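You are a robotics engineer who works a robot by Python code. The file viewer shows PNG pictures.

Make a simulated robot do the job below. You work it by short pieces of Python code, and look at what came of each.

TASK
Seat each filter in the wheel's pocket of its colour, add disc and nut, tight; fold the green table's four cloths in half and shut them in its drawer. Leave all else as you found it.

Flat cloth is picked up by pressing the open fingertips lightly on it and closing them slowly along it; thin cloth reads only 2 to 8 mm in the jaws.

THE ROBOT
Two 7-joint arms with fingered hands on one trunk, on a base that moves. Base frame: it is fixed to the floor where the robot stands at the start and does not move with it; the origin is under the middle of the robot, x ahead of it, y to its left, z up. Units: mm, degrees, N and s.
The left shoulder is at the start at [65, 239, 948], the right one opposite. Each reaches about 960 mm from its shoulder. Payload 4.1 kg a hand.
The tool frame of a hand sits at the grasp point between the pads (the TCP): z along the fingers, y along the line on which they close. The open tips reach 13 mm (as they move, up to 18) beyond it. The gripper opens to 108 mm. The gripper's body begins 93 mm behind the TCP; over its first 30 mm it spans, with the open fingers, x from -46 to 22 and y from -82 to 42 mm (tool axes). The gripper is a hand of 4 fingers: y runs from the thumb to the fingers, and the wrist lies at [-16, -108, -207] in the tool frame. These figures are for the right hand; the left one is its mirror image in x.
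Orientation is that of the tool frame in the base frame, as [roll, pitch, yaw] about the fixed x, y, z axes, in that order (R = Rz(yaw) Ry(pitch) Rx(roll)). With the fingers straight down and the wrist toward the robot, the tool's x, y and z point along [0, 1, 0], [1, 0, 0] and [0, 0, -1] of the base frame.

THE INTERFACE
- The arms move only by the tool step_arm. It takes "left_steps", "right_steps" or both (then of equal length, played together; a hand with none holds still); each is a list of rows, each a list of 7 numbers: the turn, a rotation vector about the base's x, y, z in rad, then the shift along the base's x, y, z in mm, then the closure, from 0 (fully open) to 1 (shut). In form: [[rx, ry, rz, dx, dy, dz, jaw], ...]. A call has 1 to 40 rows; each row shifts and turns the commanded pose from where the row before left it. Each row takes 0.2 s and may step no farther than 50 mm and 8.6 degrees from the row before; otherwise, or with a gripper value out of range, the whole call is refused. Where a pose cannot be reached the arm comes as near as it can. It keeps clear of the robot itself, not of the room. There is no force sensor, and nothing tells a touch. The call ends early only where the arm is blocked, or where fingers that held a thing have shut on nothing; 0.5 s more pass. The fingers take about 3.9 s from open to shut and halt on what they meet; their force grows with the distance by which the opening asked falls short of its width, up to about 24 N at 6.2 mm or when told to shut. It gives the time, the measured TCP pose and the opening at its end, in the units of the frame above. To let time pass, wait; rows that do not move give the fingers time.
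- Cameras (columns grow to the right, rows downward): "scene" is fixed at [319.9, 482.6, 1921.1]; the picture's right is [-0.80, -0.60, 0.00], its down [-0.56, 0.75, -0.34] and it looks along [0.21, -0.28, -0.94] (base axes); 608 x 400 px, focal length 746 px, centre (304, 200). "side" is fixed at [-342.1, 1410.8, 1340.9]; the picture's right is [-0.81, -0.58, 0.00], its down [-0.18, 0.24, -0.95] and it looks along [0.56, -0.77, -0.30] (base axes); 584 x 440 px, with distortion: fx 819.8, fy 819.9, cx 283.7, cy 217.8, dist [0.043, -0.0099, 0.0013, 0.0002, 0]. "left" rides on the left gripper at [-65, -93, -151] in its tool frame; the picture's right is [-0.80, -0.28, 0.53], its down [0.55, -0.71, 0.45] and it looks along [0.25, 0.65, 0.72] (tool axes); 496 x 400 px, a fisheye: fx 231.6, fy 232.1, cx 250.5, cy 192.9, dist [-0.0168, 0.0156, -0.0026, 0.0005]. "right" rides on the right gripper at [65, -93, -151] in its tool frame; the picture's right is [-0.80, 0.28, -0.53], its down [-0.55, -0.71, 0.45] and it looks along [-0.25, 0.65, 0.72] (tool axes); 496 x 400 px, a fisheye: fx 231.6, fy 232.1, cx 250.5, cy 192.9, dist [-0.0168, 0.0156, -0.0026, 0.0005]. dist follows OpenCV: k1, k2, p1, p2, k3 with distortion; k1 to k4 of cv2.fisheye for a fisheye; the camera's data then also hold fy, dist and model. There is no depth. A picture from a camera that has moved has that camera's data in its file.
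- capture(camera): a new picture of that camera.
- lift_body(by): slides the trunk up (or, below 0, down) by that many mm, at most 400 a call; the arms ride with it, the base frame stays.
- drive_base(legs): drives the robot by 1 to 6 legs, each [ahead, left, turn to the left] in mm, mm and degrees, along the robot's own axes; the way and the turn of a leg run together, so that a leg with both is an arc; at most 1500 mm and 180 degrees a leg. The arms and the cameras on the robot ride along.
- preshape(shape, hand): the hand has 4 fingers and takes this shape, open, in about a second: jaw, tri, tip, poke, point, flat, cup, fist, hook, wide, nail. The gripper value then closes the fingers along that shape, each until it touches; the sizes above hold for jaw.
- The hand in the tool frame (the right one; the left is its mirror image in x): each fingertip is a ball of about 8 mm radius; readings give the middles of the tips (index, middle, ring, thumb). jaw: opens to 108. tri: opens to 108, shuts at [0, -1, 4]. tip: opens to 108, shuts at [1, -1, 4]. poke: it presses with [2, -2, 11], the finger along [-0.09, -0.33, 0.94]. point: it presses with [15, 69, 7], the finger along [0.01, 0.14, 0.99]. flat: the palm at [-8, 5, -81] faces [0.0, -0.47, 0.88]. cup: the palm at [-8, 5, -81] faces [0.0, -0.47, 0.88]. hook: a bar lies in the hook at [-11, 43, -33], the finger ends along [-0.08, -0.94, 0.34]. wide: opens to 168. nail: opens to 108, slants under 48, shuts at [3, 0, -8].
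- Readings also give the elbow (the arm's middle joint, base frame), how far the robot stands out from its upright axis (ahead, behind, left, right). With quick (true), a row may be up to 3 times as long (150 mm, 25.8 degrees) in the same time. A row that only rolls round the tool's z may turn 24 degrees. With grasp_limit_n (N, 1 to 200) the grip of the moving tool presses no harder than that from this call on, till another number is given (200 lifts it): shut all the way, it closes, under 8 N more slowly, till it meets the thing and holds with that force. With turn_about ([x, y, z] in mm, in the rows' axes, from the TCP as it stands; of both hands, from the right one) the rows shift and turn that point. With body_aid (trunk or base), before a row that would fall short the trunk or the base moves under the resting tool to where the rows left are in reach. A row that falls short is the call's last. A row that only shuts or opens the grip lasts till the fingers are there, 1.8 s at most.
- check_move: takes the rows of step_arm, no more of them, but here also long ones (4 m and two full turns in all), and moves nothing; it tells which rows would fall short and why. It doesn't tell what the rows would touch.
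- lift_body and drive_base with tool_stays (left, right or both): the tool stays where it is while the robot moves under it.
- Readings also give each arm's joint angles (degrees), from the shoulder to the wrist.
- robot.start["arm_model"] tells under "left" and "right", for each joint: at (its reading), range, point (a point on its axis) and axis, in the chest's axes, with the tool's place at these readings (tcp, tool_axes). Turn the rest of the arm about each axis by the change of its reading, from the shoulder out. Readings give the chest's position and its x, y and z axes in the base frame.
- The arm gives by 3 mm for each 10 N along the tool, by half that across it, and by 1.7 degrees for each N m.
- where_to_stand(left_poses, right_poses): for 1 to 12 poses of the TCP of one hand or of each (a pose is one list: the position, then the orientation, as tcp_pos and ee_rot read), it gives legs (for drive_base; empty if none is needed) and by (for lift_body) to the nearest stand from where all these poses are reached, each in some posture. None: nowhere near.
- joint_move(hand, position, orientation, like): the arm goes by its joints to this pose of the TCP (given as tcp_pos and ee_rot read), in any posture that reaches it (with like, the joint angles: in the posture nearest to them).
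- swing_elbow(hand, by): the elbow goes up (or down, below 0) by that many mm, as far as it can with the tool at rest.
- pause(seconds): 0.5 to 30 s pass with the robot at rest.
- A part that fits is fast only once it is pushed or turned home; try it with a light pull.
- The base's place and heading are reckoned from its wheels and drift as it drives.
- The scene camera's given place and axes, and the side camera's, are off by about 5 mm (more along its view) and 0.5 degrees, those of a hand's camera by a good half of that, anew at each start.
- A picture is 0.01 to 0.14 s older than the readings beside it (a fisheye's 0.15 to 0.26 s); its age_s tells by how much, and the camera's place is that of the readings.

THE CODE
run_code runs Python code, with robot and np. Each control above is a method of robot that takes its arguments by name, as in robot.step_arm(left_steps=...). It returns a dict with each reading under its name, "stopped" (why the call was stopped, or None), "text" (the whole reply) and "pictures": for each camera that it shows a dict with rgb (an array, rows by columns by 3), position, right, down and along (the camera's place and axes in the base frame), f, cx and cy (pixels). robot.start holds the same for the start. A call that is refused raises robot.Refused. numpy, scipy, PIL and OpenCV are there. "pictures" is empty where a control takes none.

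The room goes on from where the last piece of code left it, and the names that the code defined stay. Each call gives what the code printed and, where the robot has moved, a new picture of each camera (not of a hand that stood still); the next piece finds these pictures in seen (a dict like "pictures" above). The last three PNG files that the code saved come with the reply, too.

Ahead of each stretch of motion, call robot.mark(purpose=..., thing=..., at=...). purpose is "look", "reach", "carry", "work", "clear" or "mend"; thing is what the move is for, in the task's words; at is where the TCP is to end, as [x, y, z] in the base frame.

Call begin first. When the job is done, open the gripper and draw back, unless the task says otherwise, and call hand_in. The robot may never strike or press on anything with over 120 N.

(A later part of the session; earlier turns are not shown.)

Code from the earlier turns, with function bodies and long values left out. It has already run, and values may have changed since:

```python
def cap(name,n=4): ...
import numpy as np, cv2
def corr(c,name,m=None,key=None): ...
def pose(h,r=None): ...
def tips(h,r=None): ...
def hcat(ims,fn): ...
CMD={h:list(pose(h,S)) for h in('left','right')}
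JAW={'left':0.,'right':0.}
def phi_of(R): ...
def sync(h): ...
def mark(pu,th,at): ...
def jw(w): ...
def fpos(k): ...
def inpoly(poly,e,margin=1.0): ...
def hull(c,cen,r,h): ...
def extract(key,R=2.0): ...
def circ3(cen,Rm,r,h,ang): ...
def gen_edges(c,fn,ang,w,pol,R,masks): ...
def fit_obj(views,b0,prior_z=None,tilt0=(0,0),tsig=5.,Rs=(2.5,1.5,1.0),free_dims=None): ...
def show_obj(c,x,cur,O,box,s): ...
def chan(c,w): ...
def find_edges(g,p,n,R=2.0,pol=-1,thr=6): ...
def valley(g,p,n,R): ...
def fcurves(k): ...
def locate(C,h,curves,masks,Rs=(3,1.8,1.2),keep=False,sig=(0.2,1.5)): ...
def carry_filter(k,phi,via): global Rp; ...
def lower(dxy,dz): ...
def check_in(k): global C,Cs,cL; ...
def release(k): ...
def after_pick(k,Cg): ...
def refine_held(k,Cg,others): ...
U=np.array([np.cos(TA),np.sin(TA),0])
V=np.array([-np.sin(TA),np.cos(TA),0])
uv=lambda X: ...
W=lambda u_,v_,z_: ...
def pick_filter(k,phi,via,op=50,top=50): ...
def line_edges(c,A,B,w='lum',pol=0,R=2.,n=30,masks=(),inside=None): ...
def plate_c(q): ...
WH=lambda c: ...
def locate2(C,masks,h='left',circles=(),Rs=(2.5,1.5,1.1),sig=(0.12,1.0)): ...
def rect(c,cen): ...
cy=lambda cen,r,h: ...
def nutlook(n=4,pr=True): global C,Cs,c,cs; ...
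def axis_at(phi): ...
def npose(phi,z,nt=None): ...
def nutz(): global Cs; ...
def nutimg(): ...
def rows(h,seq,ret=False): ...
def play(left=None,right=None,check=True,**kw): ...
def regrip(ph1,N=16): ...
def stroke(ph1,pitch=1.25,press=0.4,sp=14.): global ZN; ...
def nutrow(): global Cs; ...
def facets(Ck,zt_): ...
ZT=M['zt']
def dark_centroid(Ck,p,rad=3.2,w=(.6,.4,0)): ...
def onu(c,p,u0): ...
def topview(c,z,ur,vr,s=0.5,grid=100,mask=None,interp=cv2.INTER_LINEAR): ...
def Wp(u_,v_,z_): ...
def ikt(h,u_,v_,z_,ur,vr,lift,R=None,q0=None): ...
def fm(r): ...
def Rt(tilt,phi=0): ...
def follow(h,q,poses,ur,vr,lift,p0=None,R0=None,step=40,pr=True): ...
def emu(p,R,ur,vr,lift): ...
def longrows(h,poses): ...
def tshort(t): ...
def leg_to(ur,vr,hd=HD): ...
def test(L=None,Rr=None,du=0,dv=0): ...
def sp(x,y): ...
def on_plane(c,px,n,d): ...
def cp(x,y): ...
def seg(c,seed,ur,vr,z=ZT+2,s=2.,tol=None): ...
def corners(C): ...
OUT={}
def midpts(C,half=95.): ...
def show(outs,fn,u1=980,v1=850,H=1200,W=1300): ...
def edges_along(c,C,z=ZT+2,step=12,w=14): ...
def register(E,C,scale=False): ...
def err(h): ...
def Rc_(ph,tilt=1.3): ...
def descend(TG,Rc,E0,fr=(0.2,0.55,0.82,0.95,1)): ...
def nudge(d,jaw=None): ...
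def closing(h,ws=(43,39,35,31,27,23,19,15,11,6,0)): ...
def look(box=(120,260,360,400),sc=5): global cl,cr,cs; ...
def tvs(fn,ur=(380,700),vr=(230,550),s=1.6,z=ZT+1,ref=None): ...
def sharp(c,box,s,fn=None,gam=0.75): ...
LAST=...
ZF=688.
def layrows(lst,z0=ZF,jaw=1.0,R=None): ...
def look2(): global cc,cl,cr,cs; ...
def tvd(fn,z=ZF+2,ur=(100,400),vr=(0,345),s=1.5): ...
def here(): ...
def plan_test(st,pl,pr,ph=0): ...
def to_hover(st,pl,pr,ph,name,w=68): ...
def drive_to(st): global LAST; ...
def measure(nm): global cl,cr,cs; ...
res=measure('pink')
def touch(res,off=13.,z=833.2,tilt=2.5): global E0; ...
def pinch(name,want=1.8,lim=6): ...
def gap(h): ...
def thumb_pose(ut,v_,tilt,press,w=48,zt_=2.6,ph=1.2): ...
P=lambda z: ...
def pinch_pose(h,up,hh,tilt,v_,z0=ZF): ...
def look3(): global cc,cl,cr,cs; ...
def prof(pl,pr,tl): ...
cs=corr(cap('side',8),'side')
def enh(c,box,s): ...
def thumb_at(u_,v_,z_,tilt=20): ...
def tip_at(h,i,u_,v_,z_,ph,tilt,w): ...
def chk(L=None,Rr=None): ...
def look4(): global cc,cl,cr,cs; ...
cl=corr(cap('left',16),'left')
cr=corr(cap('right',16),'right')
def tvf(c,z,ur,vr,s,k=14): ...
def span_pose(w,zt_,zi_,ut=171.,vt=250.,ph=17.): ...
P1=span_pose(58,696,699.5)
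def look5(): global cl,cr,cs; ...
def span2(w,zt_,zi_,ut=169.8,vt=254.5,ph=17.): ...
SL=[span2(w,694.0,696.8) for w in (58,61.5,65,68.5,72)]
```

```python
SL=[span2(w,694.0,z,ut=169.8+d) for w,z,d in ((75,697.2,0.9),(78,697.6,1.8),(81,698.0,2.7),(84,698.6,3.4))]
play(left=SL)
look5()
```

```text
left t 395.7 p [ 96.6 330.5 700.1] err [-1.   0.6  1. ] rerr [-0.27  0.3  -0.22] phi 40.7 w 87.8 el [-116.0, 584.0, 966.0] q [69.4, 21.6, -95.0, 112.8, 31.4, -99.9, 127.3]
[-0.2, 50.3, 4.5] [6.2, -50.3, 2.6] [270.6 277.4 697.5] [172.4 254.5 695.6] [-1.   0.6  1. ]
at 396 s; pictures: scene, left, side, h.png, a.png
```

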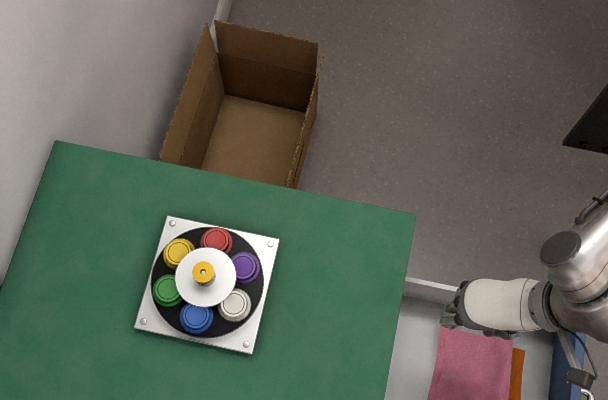

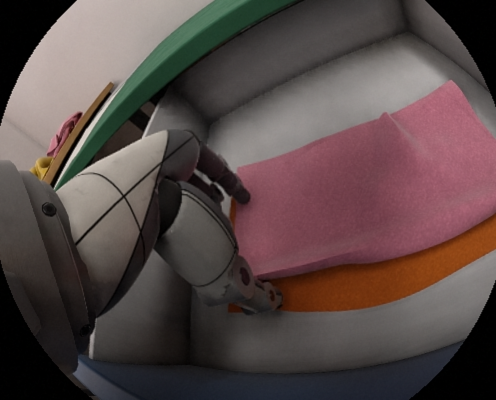

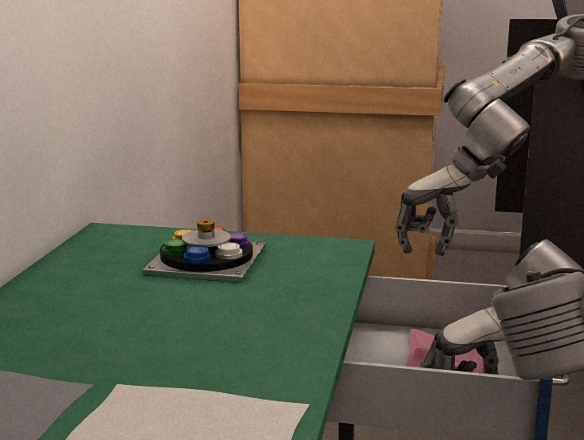

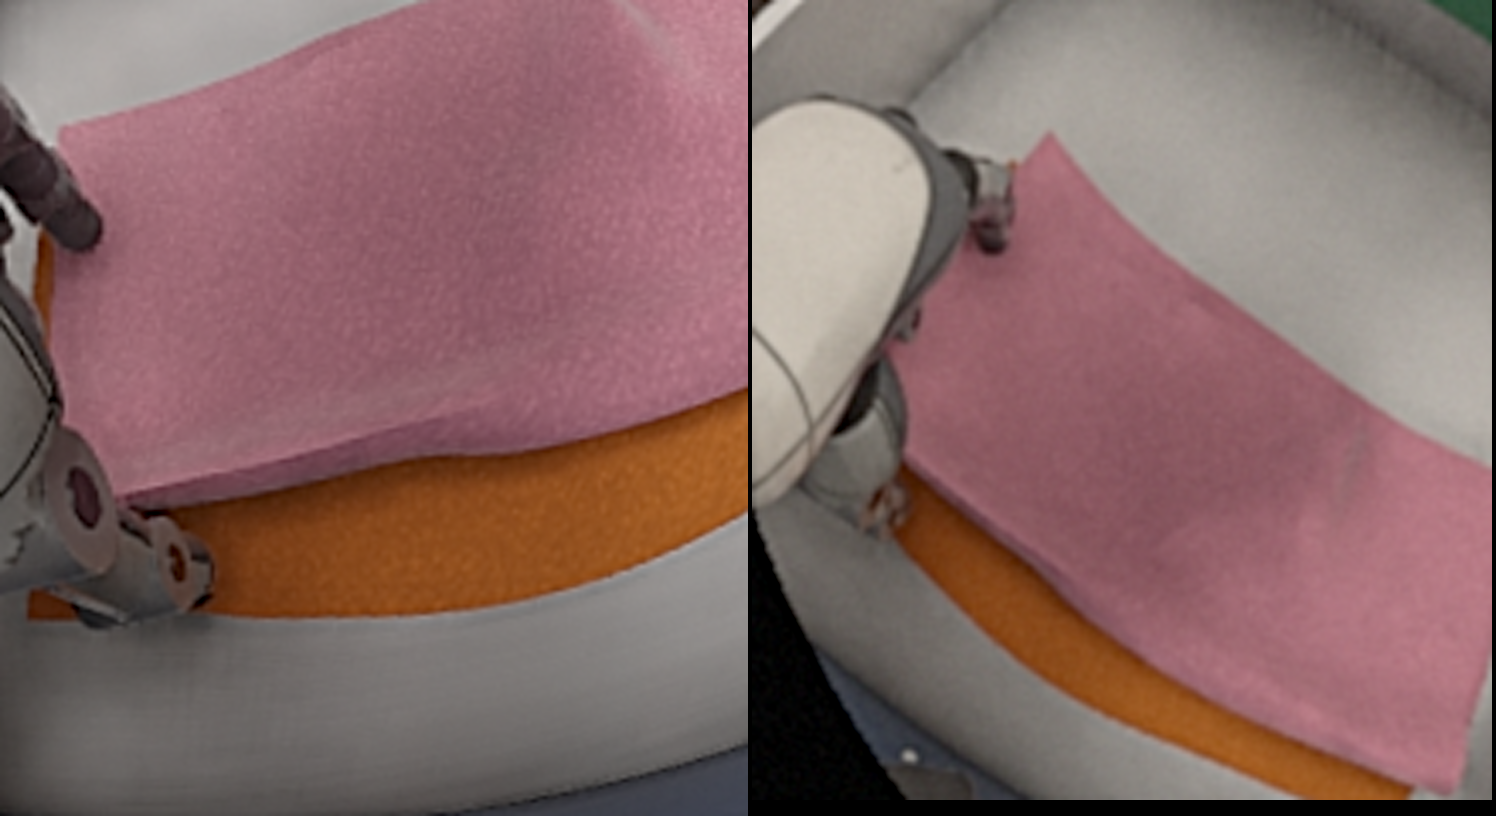

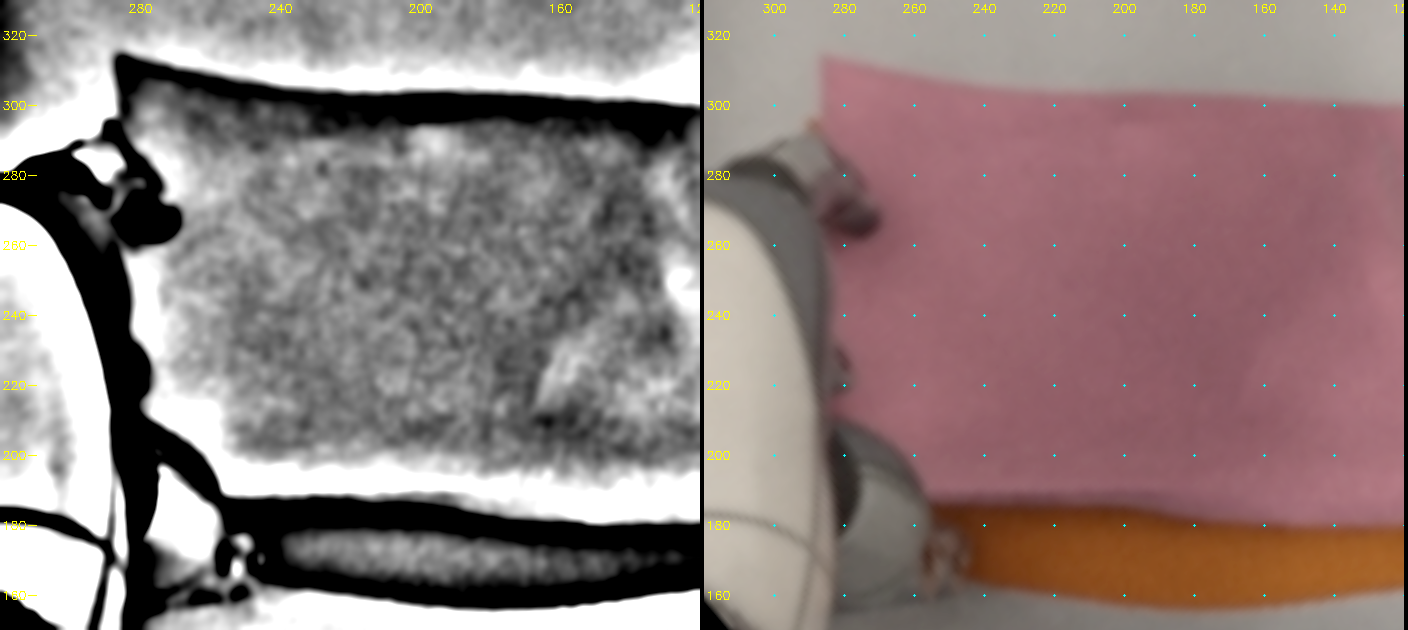

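```python
p0=uv(CMD['left'][0]); 
SL=[(Wp(p0[0],p0[1],p0[2]+6),CMD['left'][1],JAW['left'])]+[(Wp(a,b,c),Rc_(d,e),jw(w)) for a,b,c,d,e,w in [(222,264,720,16,3,80),(226,265,745,13,3,74),(234,267,775,10,2.5,68),(246,269,805,6,2,62),(262,270,835,3,1.5,56),(280,271,858,1,1,50),(292,271,870,0,1,46)]]
mark('clear','pink cloth',SL[-1][0])
play(left=SL)
cl=corr(cap('left',12),'left'); cr=corr(cap('right',12),'right'); cc=corr(cap('scene',3),'scene')
hcat([tvf(c,ZF+12,(150,330),(25,320),2.7,22) for c in (cl,cr)],'a.png')
hcat([sharp(cl,(290,170,496,370),3.8),sharp(cr,(5,170,220,370),3.8)],'b.png')
import dis
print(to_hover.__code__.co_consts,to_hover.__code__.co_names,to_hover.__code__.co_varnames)
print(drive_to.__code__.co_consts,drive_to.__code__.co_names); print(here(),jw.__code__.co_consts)
```

```text
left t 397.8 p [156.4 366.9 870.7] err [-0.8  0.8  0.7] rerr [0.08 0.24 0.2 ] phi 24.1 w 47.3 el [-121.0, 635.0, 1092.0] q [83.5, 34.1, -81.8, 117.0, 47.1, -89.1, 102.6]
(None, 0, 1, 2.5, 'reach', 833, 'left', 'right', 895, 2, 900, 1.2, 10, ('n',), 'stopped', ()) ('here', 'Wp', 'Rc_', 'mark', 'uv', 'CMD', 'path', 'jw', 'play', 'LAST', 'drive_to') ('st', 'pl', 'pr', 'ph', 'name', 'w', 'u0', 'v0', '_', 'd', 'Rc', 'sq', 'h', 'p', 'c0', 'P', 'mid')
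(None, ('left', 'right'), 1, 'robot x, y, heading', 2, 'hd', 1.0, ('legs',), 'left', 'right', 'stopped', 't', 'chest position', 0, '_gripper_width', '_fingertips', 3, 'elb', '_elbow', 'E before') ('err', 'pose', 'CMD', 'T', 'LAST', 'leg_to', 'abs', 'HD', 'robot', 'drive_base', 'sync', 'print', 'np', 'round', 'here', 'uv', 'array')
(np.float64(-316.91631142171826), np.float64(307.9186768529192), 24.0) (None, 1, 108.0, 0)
at 398 s; pictures: scene, left, side, a.png, b.png
```

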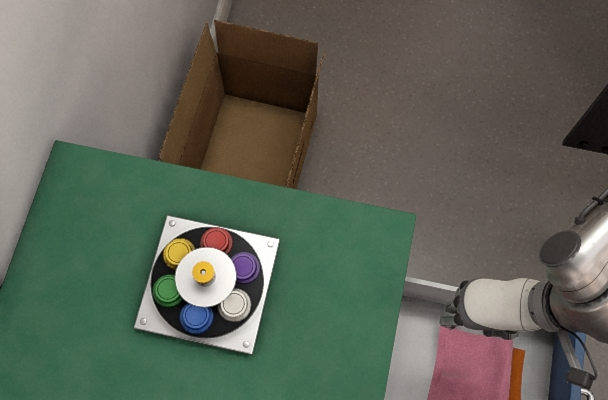

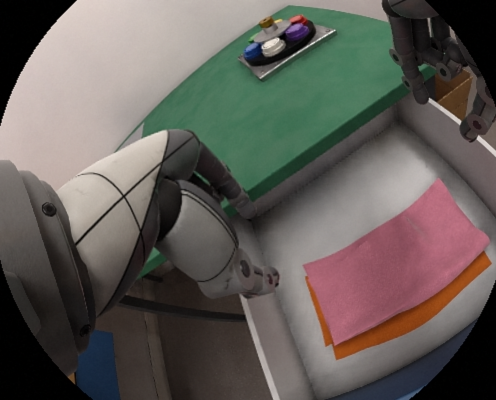

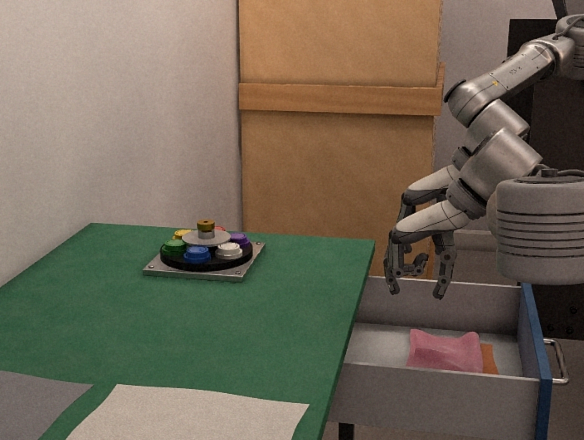

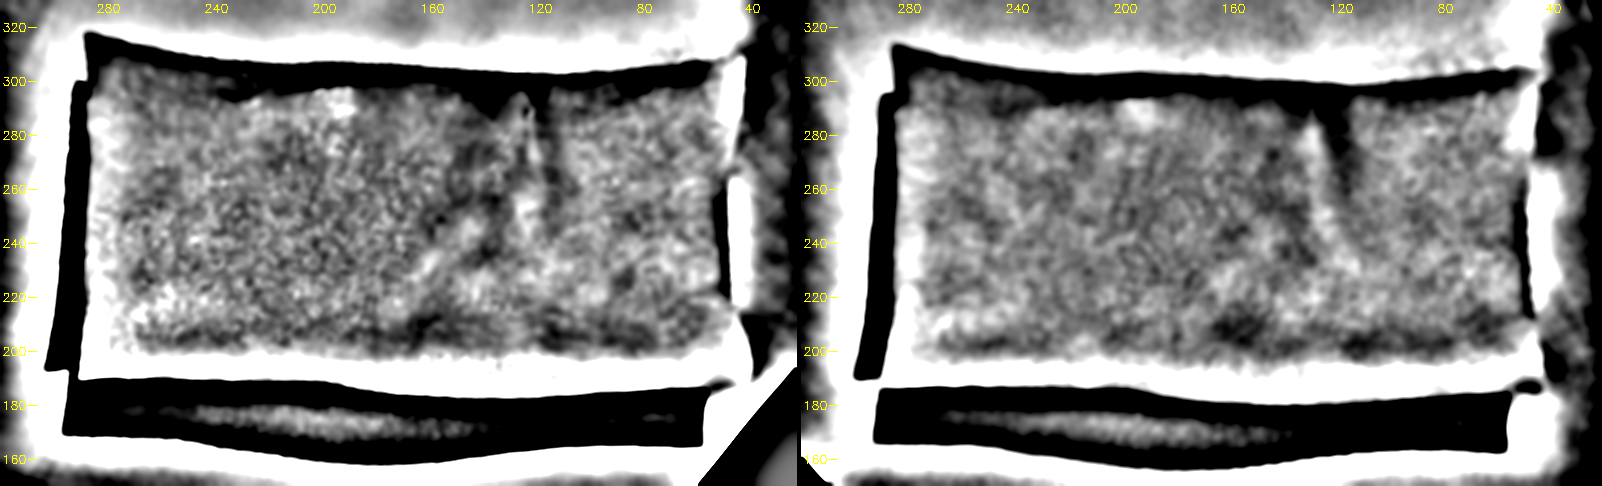

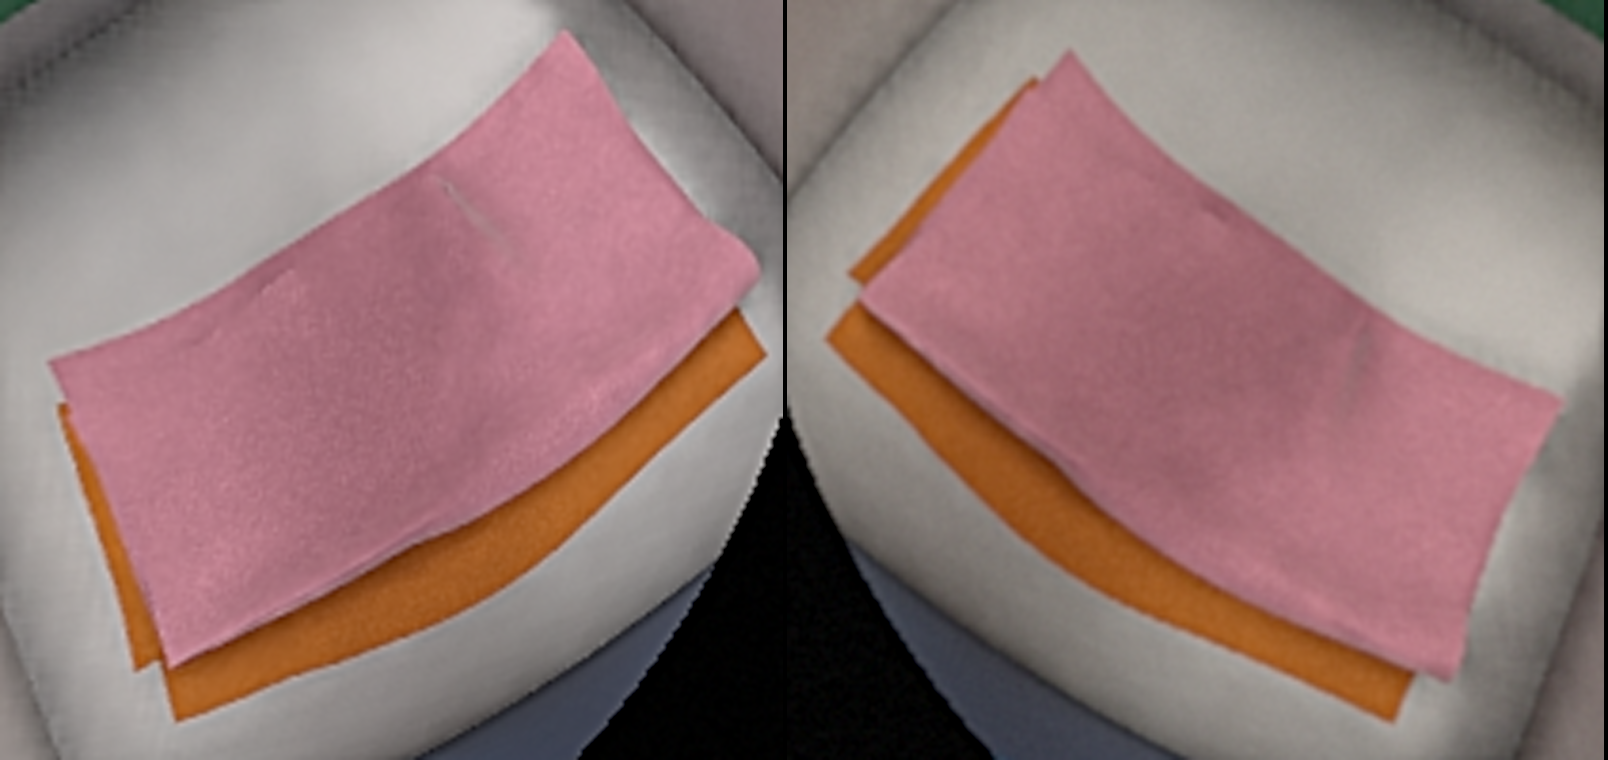

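```python
print(OUT.keys())
def corners(C):
    r=cv2.minAreaRect(C.astype(np.float32)); B=cv2.boxPoints(r); c=B.mean(0); out={}
    for b in B:
        d=(b-c)/np.linalg.norm(b-c); k=np.argmax((C-c)@d); out[('far' if b[0]>c[0] else 'near','left' if b[1]>c[1] else 'right')]=C[k]
    return out,r
for nm in ('white','grey'):
    for k in OUT:
        if k[0]==nm:
            o,r=corners(OUT[k]); print(k,{a:b.round() for a,b in o.items()},np.round(r[1]))
st=(-317,510); u0,v0,_=here(); du,dv=st[0]-u0,st[1]-v0
L=[(Wp(445,776,895),Rt(2.5)),(Wp(445,776,832),Rt(0.5)),(Wp(470,776,832),Rt(0.5)),(Wp(470,776,950),Rt(5)),(Wp(430,776,1060),Rt(12)),(Wp(200,776,1050),Rt(12))]
Rr=[(p-212*V,R) for p,R in L]
print(test(L,Rr,du,dv))
```

```text
dict_keys([('orange', 'side'), ('orange', 'right'), ('pink', 'right'), ('white', 'right'), ('grey', 'right'), ('white', 'left'), ('grey', 'left')])
('white', 'right') {('near', 'left'): array([404., 794.]), ('near', 'right'): array([405., 551.]), ('far', 'right'): array([656., 552.]), ('far', 'left'): array([654., 796.])} [259. 254.]
('white', 'left') {('near', 'right'): array([412., 626.]), ('far', 'right'): array([651., 548.]), ('far', 'left'): array([654., 793.]), ('near', 'left'): array([406., 796.])} [253. 257.]
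('grey', 'right') {('near', 'right'): array([684., 558.]), ('far', 'right'): array([932., 552.]), ('far', 'left'): array([938., 792.]), ('near', 'left'): array([696., 801.])} [253. 258.]
('grey', 'left') {('near', 'right'): array([680., 558.]), ('far', 'right'): array([925., 546.]), ('far', 'left'): array([932., 790.]), ('near', 'left'): array([695., 798.])} [253. 253.]
left hand would fall short: row 6 (row 6: joint 4 at its end (1 is at the shoulder); short by 32.0 mm and 0.0 degrees; another posture of the arm reaches the last pose; with body_aid the robot looks f
at 398 s; pictures: scene, side
```

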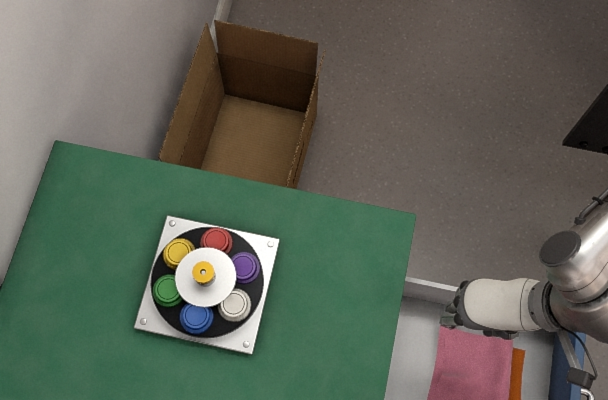

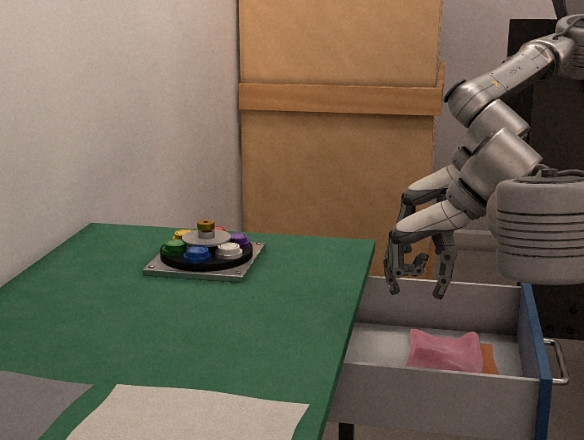

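```python
def lay_test(st,vl=279,wd=212,tl=0):
    u0,v0,_=here(); du,dv=st[0]-u0,st[1]-v0
    L=[(Wp(400,vl,1060),Rt(tl)),(Wp(260,vl,1040),Rt(tl)),(Wp(170,vl,990),Rt(tl/2)),(Wp(150,vl,925),Rt(0)),(Wp(290,vl,800),Rt(0)),(Wp(195,vl,725),Rt(0))]
    Rr=[(p-wd*V,R) for p,R in L]
    print(st,tl); print('  L',test(L,None,du,dv)); print('  R',test(None,Rr,du,dv))
for st in ((-317,308),(-360,308),(-400,308),(-400,250),(-440,250)):
    lay_test(st)
```

```text
(-317, 308) 0
  L every row is in reach
  R every row is in reach
(-360, 308) 0
  L every row is in reach
  R every row is in reach
(-400, 308) 0
  L every row is in reach
  R every row is in reach
(-400, 250) 0
  L every row is in reach
  R every row is in reach
(-440, 250) 0
  L every row is in reach
  R every row is in reach
at 398 s; pictures: scene, side
```

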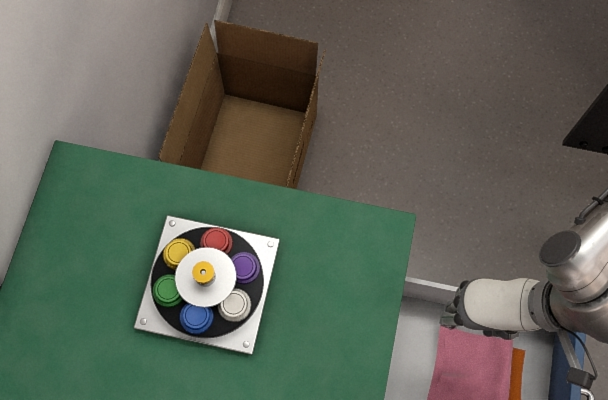

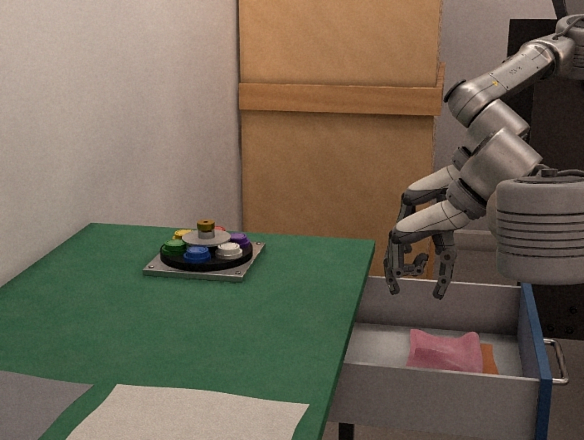

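```python
to_hover((-317,510),np.array([445.,777]),np.array([445.,567]),0.,'white cloth',w=40)
res=measure('white')
for h in res:
    o,r=corners(res[h][3]); print(h,{a:b.round() for a,b in o.items()})
tvs('t.png',ur=(370,680),vr=(520,830),s=1.6)
```

```text
left t 401.0 p [173.3 706.8 894.8] err [-0.7  0.8 -0.2] rerr [0.12 0.25 0.  ] phi 23.9 w 39.6 el [-276.0, 754.0, 1121.0] q [77.1, 63.4, -78.6, 100.6, 55.8, -58.8, 65.6]
right t 401.0 p [258.9 513.7 895.1] err [-0.2 -0.3  0.1] rerr [0.14 0.19 0.12] phi 24.0 w 38.9 el [117.0, 122.0, 1158.0] q [96.2, 25.6, -83.1, 62.9, -113.7, 65.0, -114.9]
[0.3, 202.1, 0.0] stopped None t 402.8 [-319.5  505.4   24. ] [-491.2, 335.9, 1084.2]
left [443.3 773.9 896.5] 39.6 [0.1, 28.0, 3.4] [2.2, -27.8, 3.0] elb [  52. 1003. 1121.] E before [-0.7  0.8 -0.2]
right [443.4 563.4 895.2] 38.9 [1.0, 27.8, 4.6] [-1.3, -27.5, 2.8] elb [ 155.  265. 1158.] E before [-0.2 -0.3  0.1]
Traceback (most recent call last):
  File "code177", line 2, in <module>
    res=measure('white')
  File "code126", line 7, in measure
    E=edges_along(c,C,z=ZT+1,w=14 if it==0 else 8); C,x,e=register(E,C,True)
  File "code100", line 18, in edges_along
    if np.linalg.norm(K-p,axis=1).min()<14: continue
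                      ~^~
ValueError: setting an array element with a sequence. The requested array has an inhomogeneous shape after 1 dimensions. The detected shape was (2,) + inhomogeneous part.
at 403 s; pictures: scene, right, left, side
```

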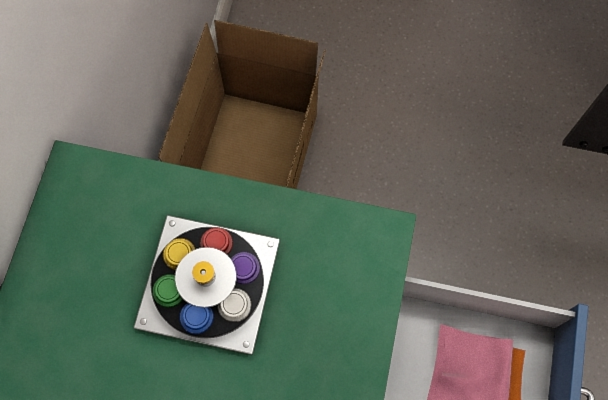

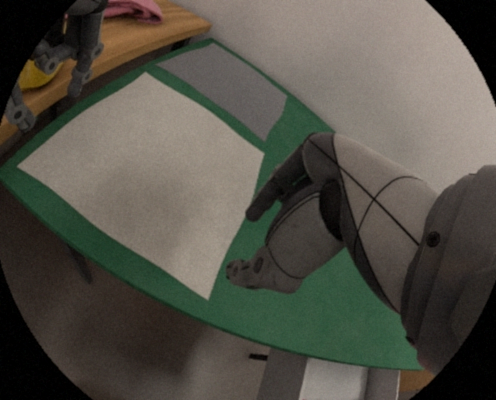

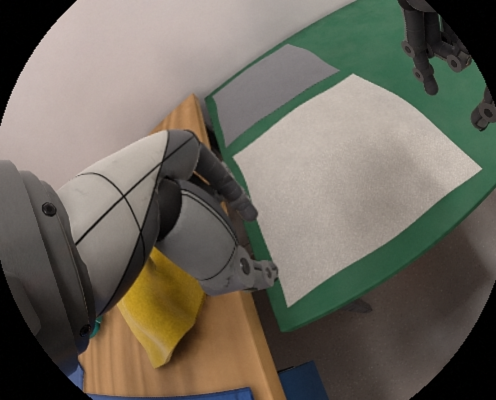

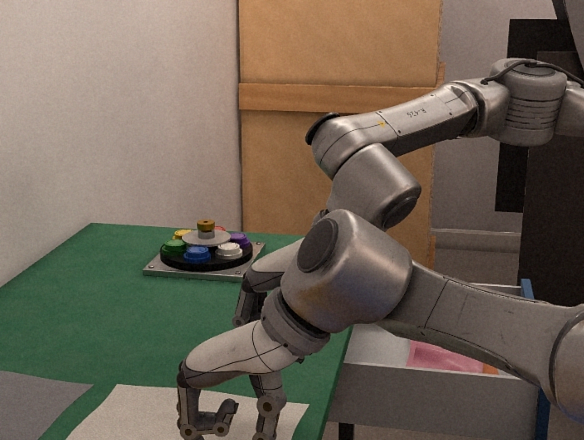

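```python
corn=corners
def outline(c,ur,vr,s=2.,seed=None):
    d=dict(c); d['rgb']=c['f32'].astype(np.float32)
    im=topview(d,ZT+1,ur,vr,s=s,grid=0,interp=cv2.INTER_CUBIC)
    g=(im[...,1]-im[...,0])/(im.sum(2)+1)
    sx,sy=int((vr[1]-seed[1])*s),int((ur[1]-seed[0])*s)
    r=im[...,0]; r0=np.median(r[sy-60:sy+60,sx-60:sx+60]); rg=np.median(r[g>0.15])
    m=(cv2.GaussianBlur(r,(0,0),1)>(r0*0.85+rg)/2).astype(np.uint8)&(g<0.12).astype(np.uint8)
    m=cv2.morphologyEx(m,cv2.MORPH_OPEN,np.ones((3,3),np.uint8))
    n,lab=cv2.connectedComponents(m); m=(lab==lab[sy,sx]).astype(np.uint8)
    ct=max(cv2.findContours(m,cv2.RETR_EXTERNAL,cv2.CHAIN_APPROX_NONE)[0],key=len)[:,0,:].astype(float)
    return np.c_[ur[1]-ct[:,1]/s,vr[1]-ct[:,0]/s]
def meas2(ur,vr,seed):
    global cl,cr,cs
    cl=corr(cap('left',5),'left'); cr=corr(cap('right',5),'right'); cs=corr(cap('side',2),'side'); out={}
    for h,c in (('left',cl),('right',cr)):
        C=outline(c,ur,vr,seed=seed); out[h]=C; o,r=corn(C); print(h,{a:b.round(1) for a,b in o.items()})
    ims=[]
    for h,c in (('left',cl),('right',cr)):
        im=topview(c,ZT+1,ur,vr,s=2,grid=20).copy()
        for k,col in (('left',(255,0,0)),('right',(0,0,255))):
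            for a,b_ in out[k][::5]: cv2.circle(im,(int((vr[1]-b_)*2),int((ur[1]-a)*2)),1,col,-1)
        ims.append(im)
    hcat(ims,'t.png'); return out
OW=meas2((370,690),(510,830),(530,670))
```

```text
left {('near', 'left'): array([402. , 796.5]), ('near', 'right'): array([403. , 548.5]), ('far', 'right'): array([654. , 548.5]), ('far', 'left'): array([655.5, 796.5])}
right {('near', 'left'): array([400.5, 797. ]), ('near', 'right'): array([402. , 550.5]), ('far', 'right'): array([653.5, 552. ]), ('far', 'left'): array([653.5, 799. ])}
at 403 s; pictures: t.png
```

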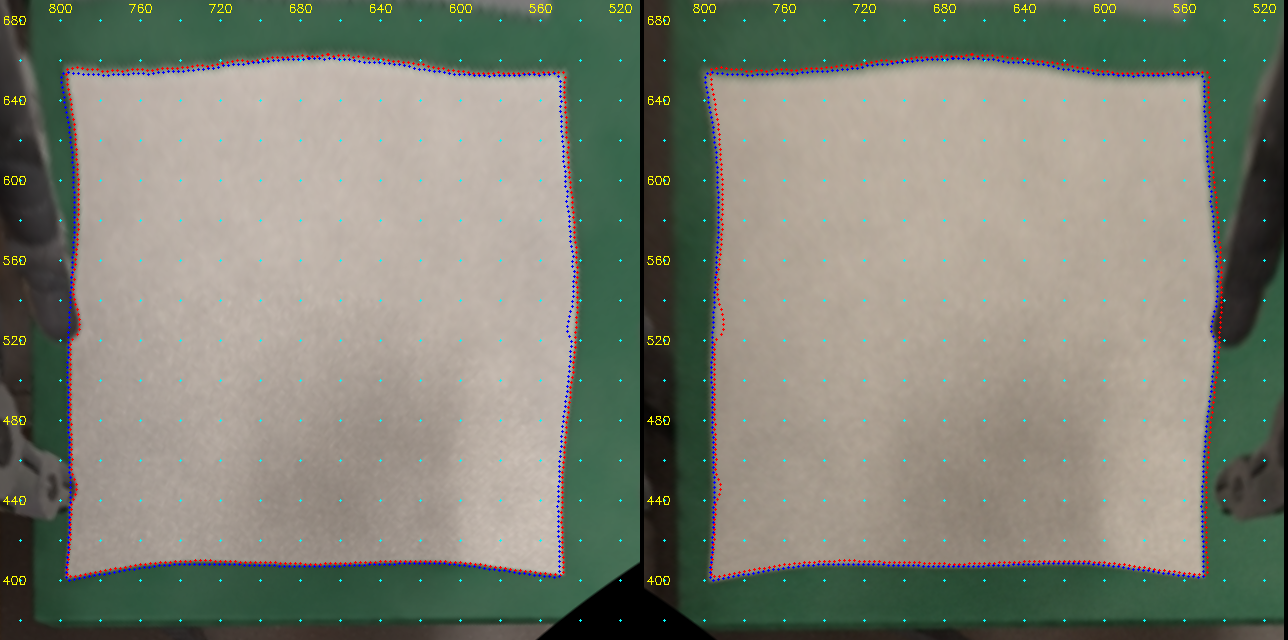

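```python
TG={'left':Wp(442.5,774.5,832.2),'right':Wp(443,571,832.2)}; E0={h:np.zeros(3) for h in TG}
mark('reach','white cloth',TG['left'])
sq=descend(TG,Rc_(0,0.5),E0,fr=(0.2,0.55,0.82,0.94,0.985,1)); play(**sq)
def rep():
    for h in ('left','right'): print(h,LAST[h+'_fingertips'][0],LAST[h+'_fingertips'][3],'tcp',uv(pose(h)[0]).round(1),'err',err(h).round(1),'I',uv(tips(h)[0]).round(1),'T',uv(tips(h)[3]).round(1),'gap',gap(h))
def hands(bl=(190,130,400,340),br=(96,130,306,340),s=3.6,n=4):
    global cl,cr,cs
    cl=corr(cap('left',n),'left'); cr=corr(cap('right',n),'right'); cs=corr(cap('side',2),'side')
    hcat([sharp(cl,bl,s),sharp(cr,br,s)],'h.png')
rep(); hands()
```

```text
left t 404.2 p [ 89.4 889.4 833.3] err [-1.3  2.   1.1] rerr [ 0.   -0.02 -0.11] phi 23.8 w 39.6 el [-352.0, 936.0, 1087.0] q [72.0, 60.5, -79.4, 97.8, 51.9, -56.1, 66.7]
right t 404.2 p [172.1 703.4 833.6] err [-1.5  1.9  1.4] rerr [0.04 0.14 0.1 ] phi 24.0 w 39.2 el [31.0, 321.0, 1122.0] q [92.0, 21.9, -84.8, 58.9, -115.0, 61.9, -114.8]
left [0.1, 28.0, 3.4] [1.9, -29.0, 2.7] tcp [442.1 776.9 833.3] err [-1.3  2.   1.1] I [470.1 776.9 830.1] T [413.1 778.8 830.3] gap 57.0
right [1.0, 27.8, 4.6] [-2.4, -27.2, 3.3] tcp [442.3 573.3 833.6] err [-1.5  1.9  1.4] I [470.2 574.4 829.2] T [415.2 570.9 830.1] gap 55.1
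at 404 s; pictures: scene, right, left, side, h.png
```

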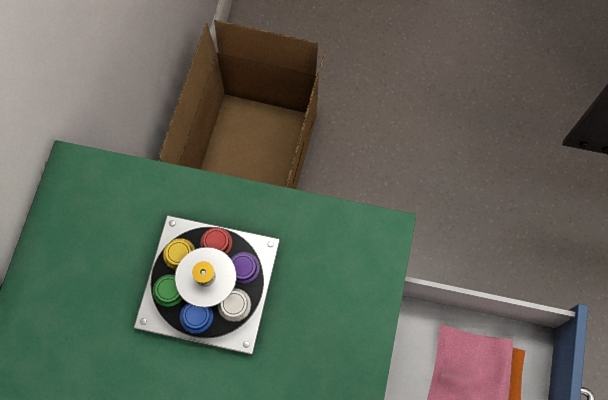

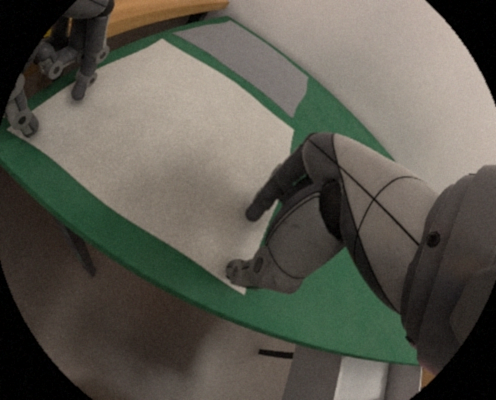

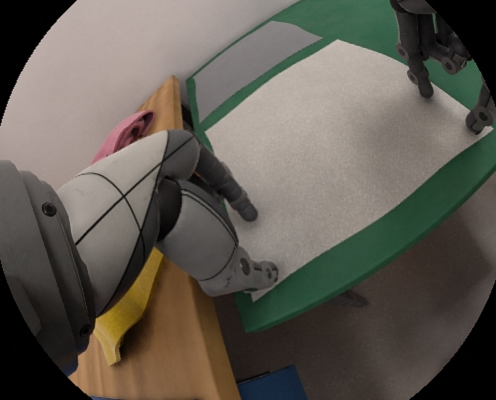

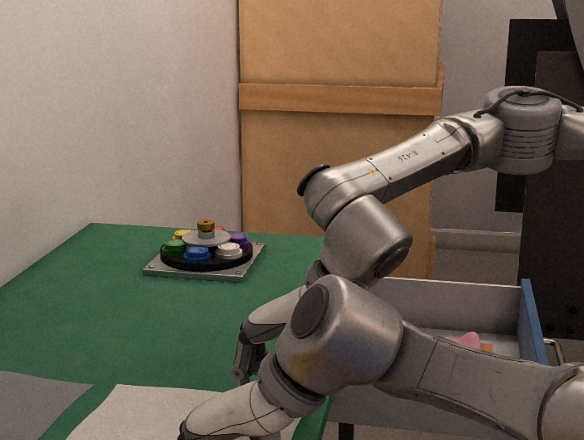

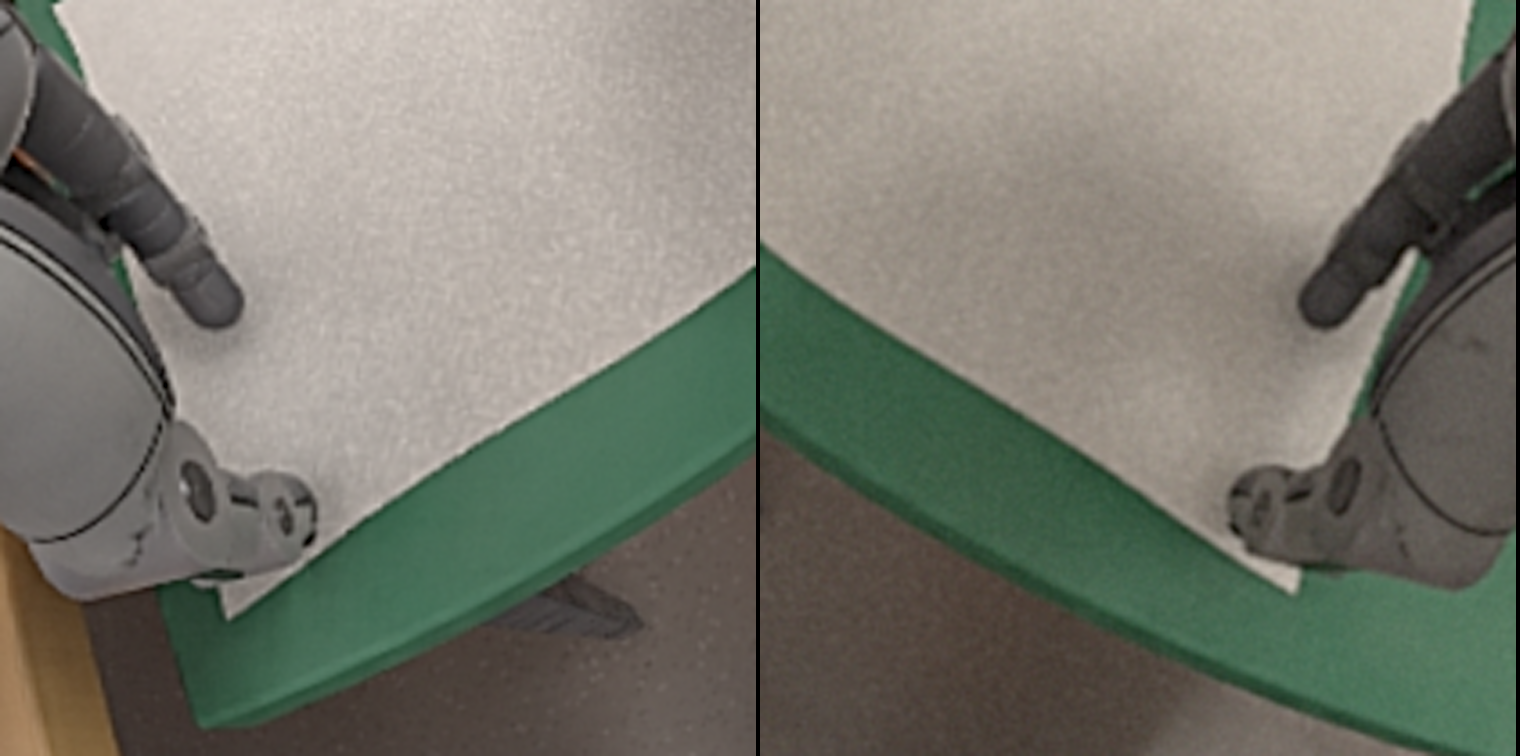

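```python
def gather(name,adv={'left':20.,'right':24.},n=15,dz=-0.5,ph=0.):
    e1=np.cos(np.radians(ph))*U+np.sin(np.radians(ph))*V
    mark('work',name,CMD['left'][0]+e1*adv['left']); sq={}
    for h in adv:
        p,R=CMD[h]; sq[h]=[(p+e1*adv[h]*min(1,(i+1)/(n-1))+np.array([0,0,dz]),R,1.0) for i in range(n+2)]
    play(**sq,check=False,grasp_limit_n=5)
    print(LAST['stopped'])
    if LAST['stopped']: sync('left'); sync('right')
gather('white cloth')
rep(); hands(); tvs('t.png',ur=(370,680),vr=(520,830),s=1.6,ref=OW['left'])
```

```text
Traceback (most recent call last):
  File "code180", line 9, in <module>
    gather('white cloth')
    ~~~~~~^^^^^^^^^^^^^^^
  File "code180", line 6, in gather
    play(**sq,check=False,grasp_limit_n=5)
    ~~~~^^^^^^^^^^^^^^^^^^^^^^^^^^^^^^^^^^
  File "code70", line 18, in play
    return rep(r,list(seqs))
TypeError: rep() takes 0 positional arguments but 2 were given
at 407 s; pictures: scene, right, left, side
```

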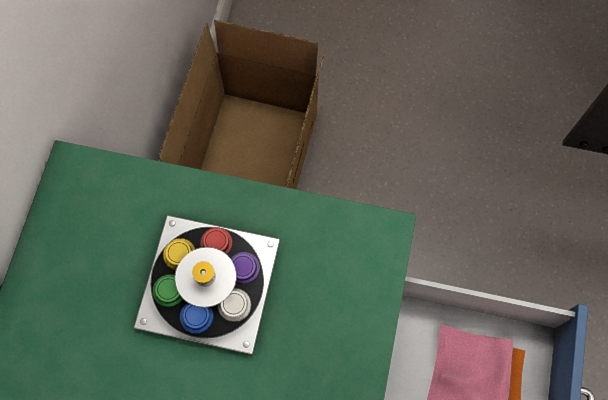

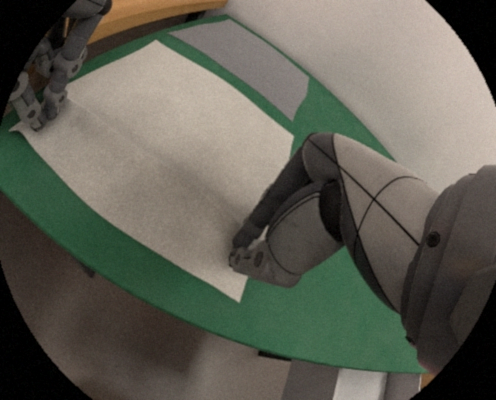

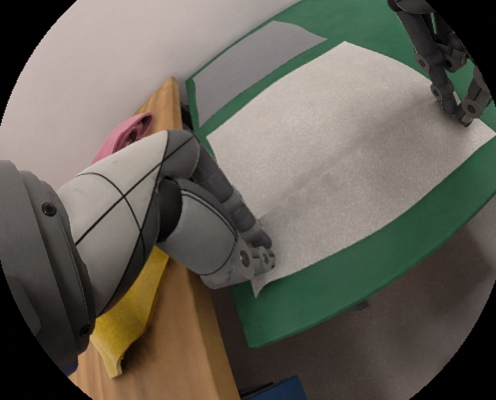

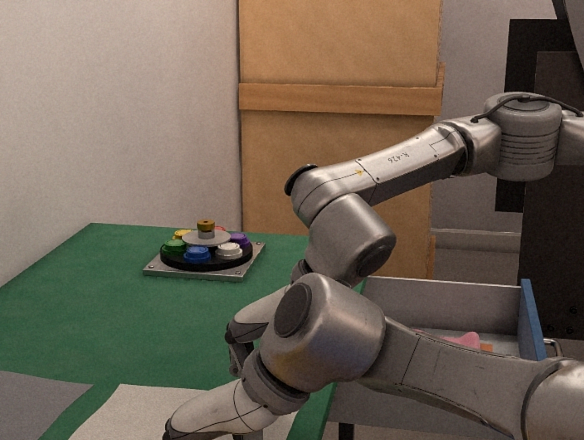

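```python
import types,dis
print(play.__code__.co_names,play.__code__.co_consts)
mine={'thumb_at','tip_at','chk','look4','look5','enh','tvf','span_pose','span2','corners','corn','outline','meas2','rep','hands','gather','lay_test','tt','ref','Z','st','L','Rr','SL','SR','SR2','sv','sj','r_','P1','p0','pl_','OW','du','dv','u0','v0','a','b','X','e','sq','o','r','k','nm','n','f','p','R','h'}
def names(co):
    s={i.argval for i in dis.get_instructions(co) if i.opname=='LOAD_GLOBAL'}
    for c in co.co_consts:
        if isinstance(c,types.CodeType): s|=names(c)
    return s
for k_,f_ in list(globals().items()):
    if isinstance(f_,types.FunctionType) and f_.__code__.co_filename.startswith('code') and int(f_.__code__.co_filename[4:])<150:
        x=names(f_.__code__)&mine
        if x: print(k_,f_.__code__.co_filename,x)
r0=robot.capture(camera='left'); print(list(r0.keys())); print(r0['text'][:600])
print([ (h,uv(CMD[h][0]).round(1)) for h in CMD],JAW, LAST.get('t'))
```

```text
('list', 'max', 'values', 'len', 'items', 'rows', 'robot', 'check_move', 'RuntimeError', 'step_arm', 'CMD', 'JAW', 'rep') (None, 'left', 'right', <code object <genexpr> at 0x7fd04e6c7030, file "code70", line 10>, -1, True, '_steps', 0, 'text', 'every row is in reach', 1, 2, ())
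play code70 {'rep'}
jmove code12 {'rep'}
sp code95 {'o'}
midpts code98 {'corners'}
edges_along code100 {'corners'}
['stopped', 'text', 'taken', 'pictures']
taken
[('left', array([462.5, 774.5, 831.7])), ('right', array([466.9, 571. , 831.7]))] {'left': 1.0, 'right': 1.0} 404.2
at 407 s; pictures: none, as the robot has not moved
```

```python
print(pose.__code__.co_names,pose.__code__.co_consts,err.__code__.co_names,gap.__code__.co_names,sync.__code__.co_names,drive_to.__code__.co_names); print([k for k in LAST.keys()])
show_tips=rep
def rep(r,hs):
    global LAST
    LAST=r
    if r['stopped']: print('STOPPED',r['stopped'])
    for h in hs: print(h,'t',r.get('t'),'tcp',uv(pose(h)[0]).round(1),'err',err(h).round(1),'w',r[h+'_gripper_width'],'gap',gap(h),'elb',uv(np.array(r[h+'_elbow'])).round())
    return r
print(robot.check_move(left_steps=[[0,0,0,0,0,0,1]],right_steps=[[0,0,0,0,0,0,1]])['text'])
hands(); tvs('t.png',ur=(370,680),vr=(520,830),s=1.6,ref=OW['left'])
```

```text
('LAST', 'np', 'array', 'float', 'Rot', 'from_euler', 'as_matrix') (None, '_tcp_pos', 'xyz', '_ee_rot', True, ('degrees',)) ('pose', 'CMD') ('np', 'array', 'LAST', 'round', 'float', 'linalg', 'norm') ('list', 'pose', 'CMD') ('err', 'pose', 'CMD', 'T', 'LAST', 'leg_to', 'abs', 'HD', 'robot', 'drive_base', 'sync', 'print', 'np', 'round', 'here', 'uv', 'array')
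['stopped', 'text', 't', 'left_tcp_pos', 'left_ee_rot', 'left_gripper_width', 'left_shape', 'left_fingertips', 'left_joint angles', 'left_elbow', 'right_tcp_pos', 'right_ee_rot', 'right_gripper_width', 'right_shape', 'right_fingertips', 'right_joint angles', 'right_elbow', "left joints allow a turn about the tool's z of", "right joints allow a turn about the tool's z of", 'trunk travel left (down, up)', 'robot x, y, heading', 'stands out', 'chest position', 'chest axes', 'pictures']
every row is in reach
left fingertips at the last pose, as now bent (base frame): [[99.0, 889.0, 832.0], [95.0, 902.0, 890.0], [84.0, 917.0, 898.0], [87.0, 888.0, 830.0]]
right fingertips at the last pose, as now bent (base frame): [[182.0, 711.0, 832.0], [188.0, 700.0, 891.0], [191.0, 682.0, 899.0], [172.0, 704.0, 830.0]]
at 407 s; pictures: scene, side, h.png, t.png
```

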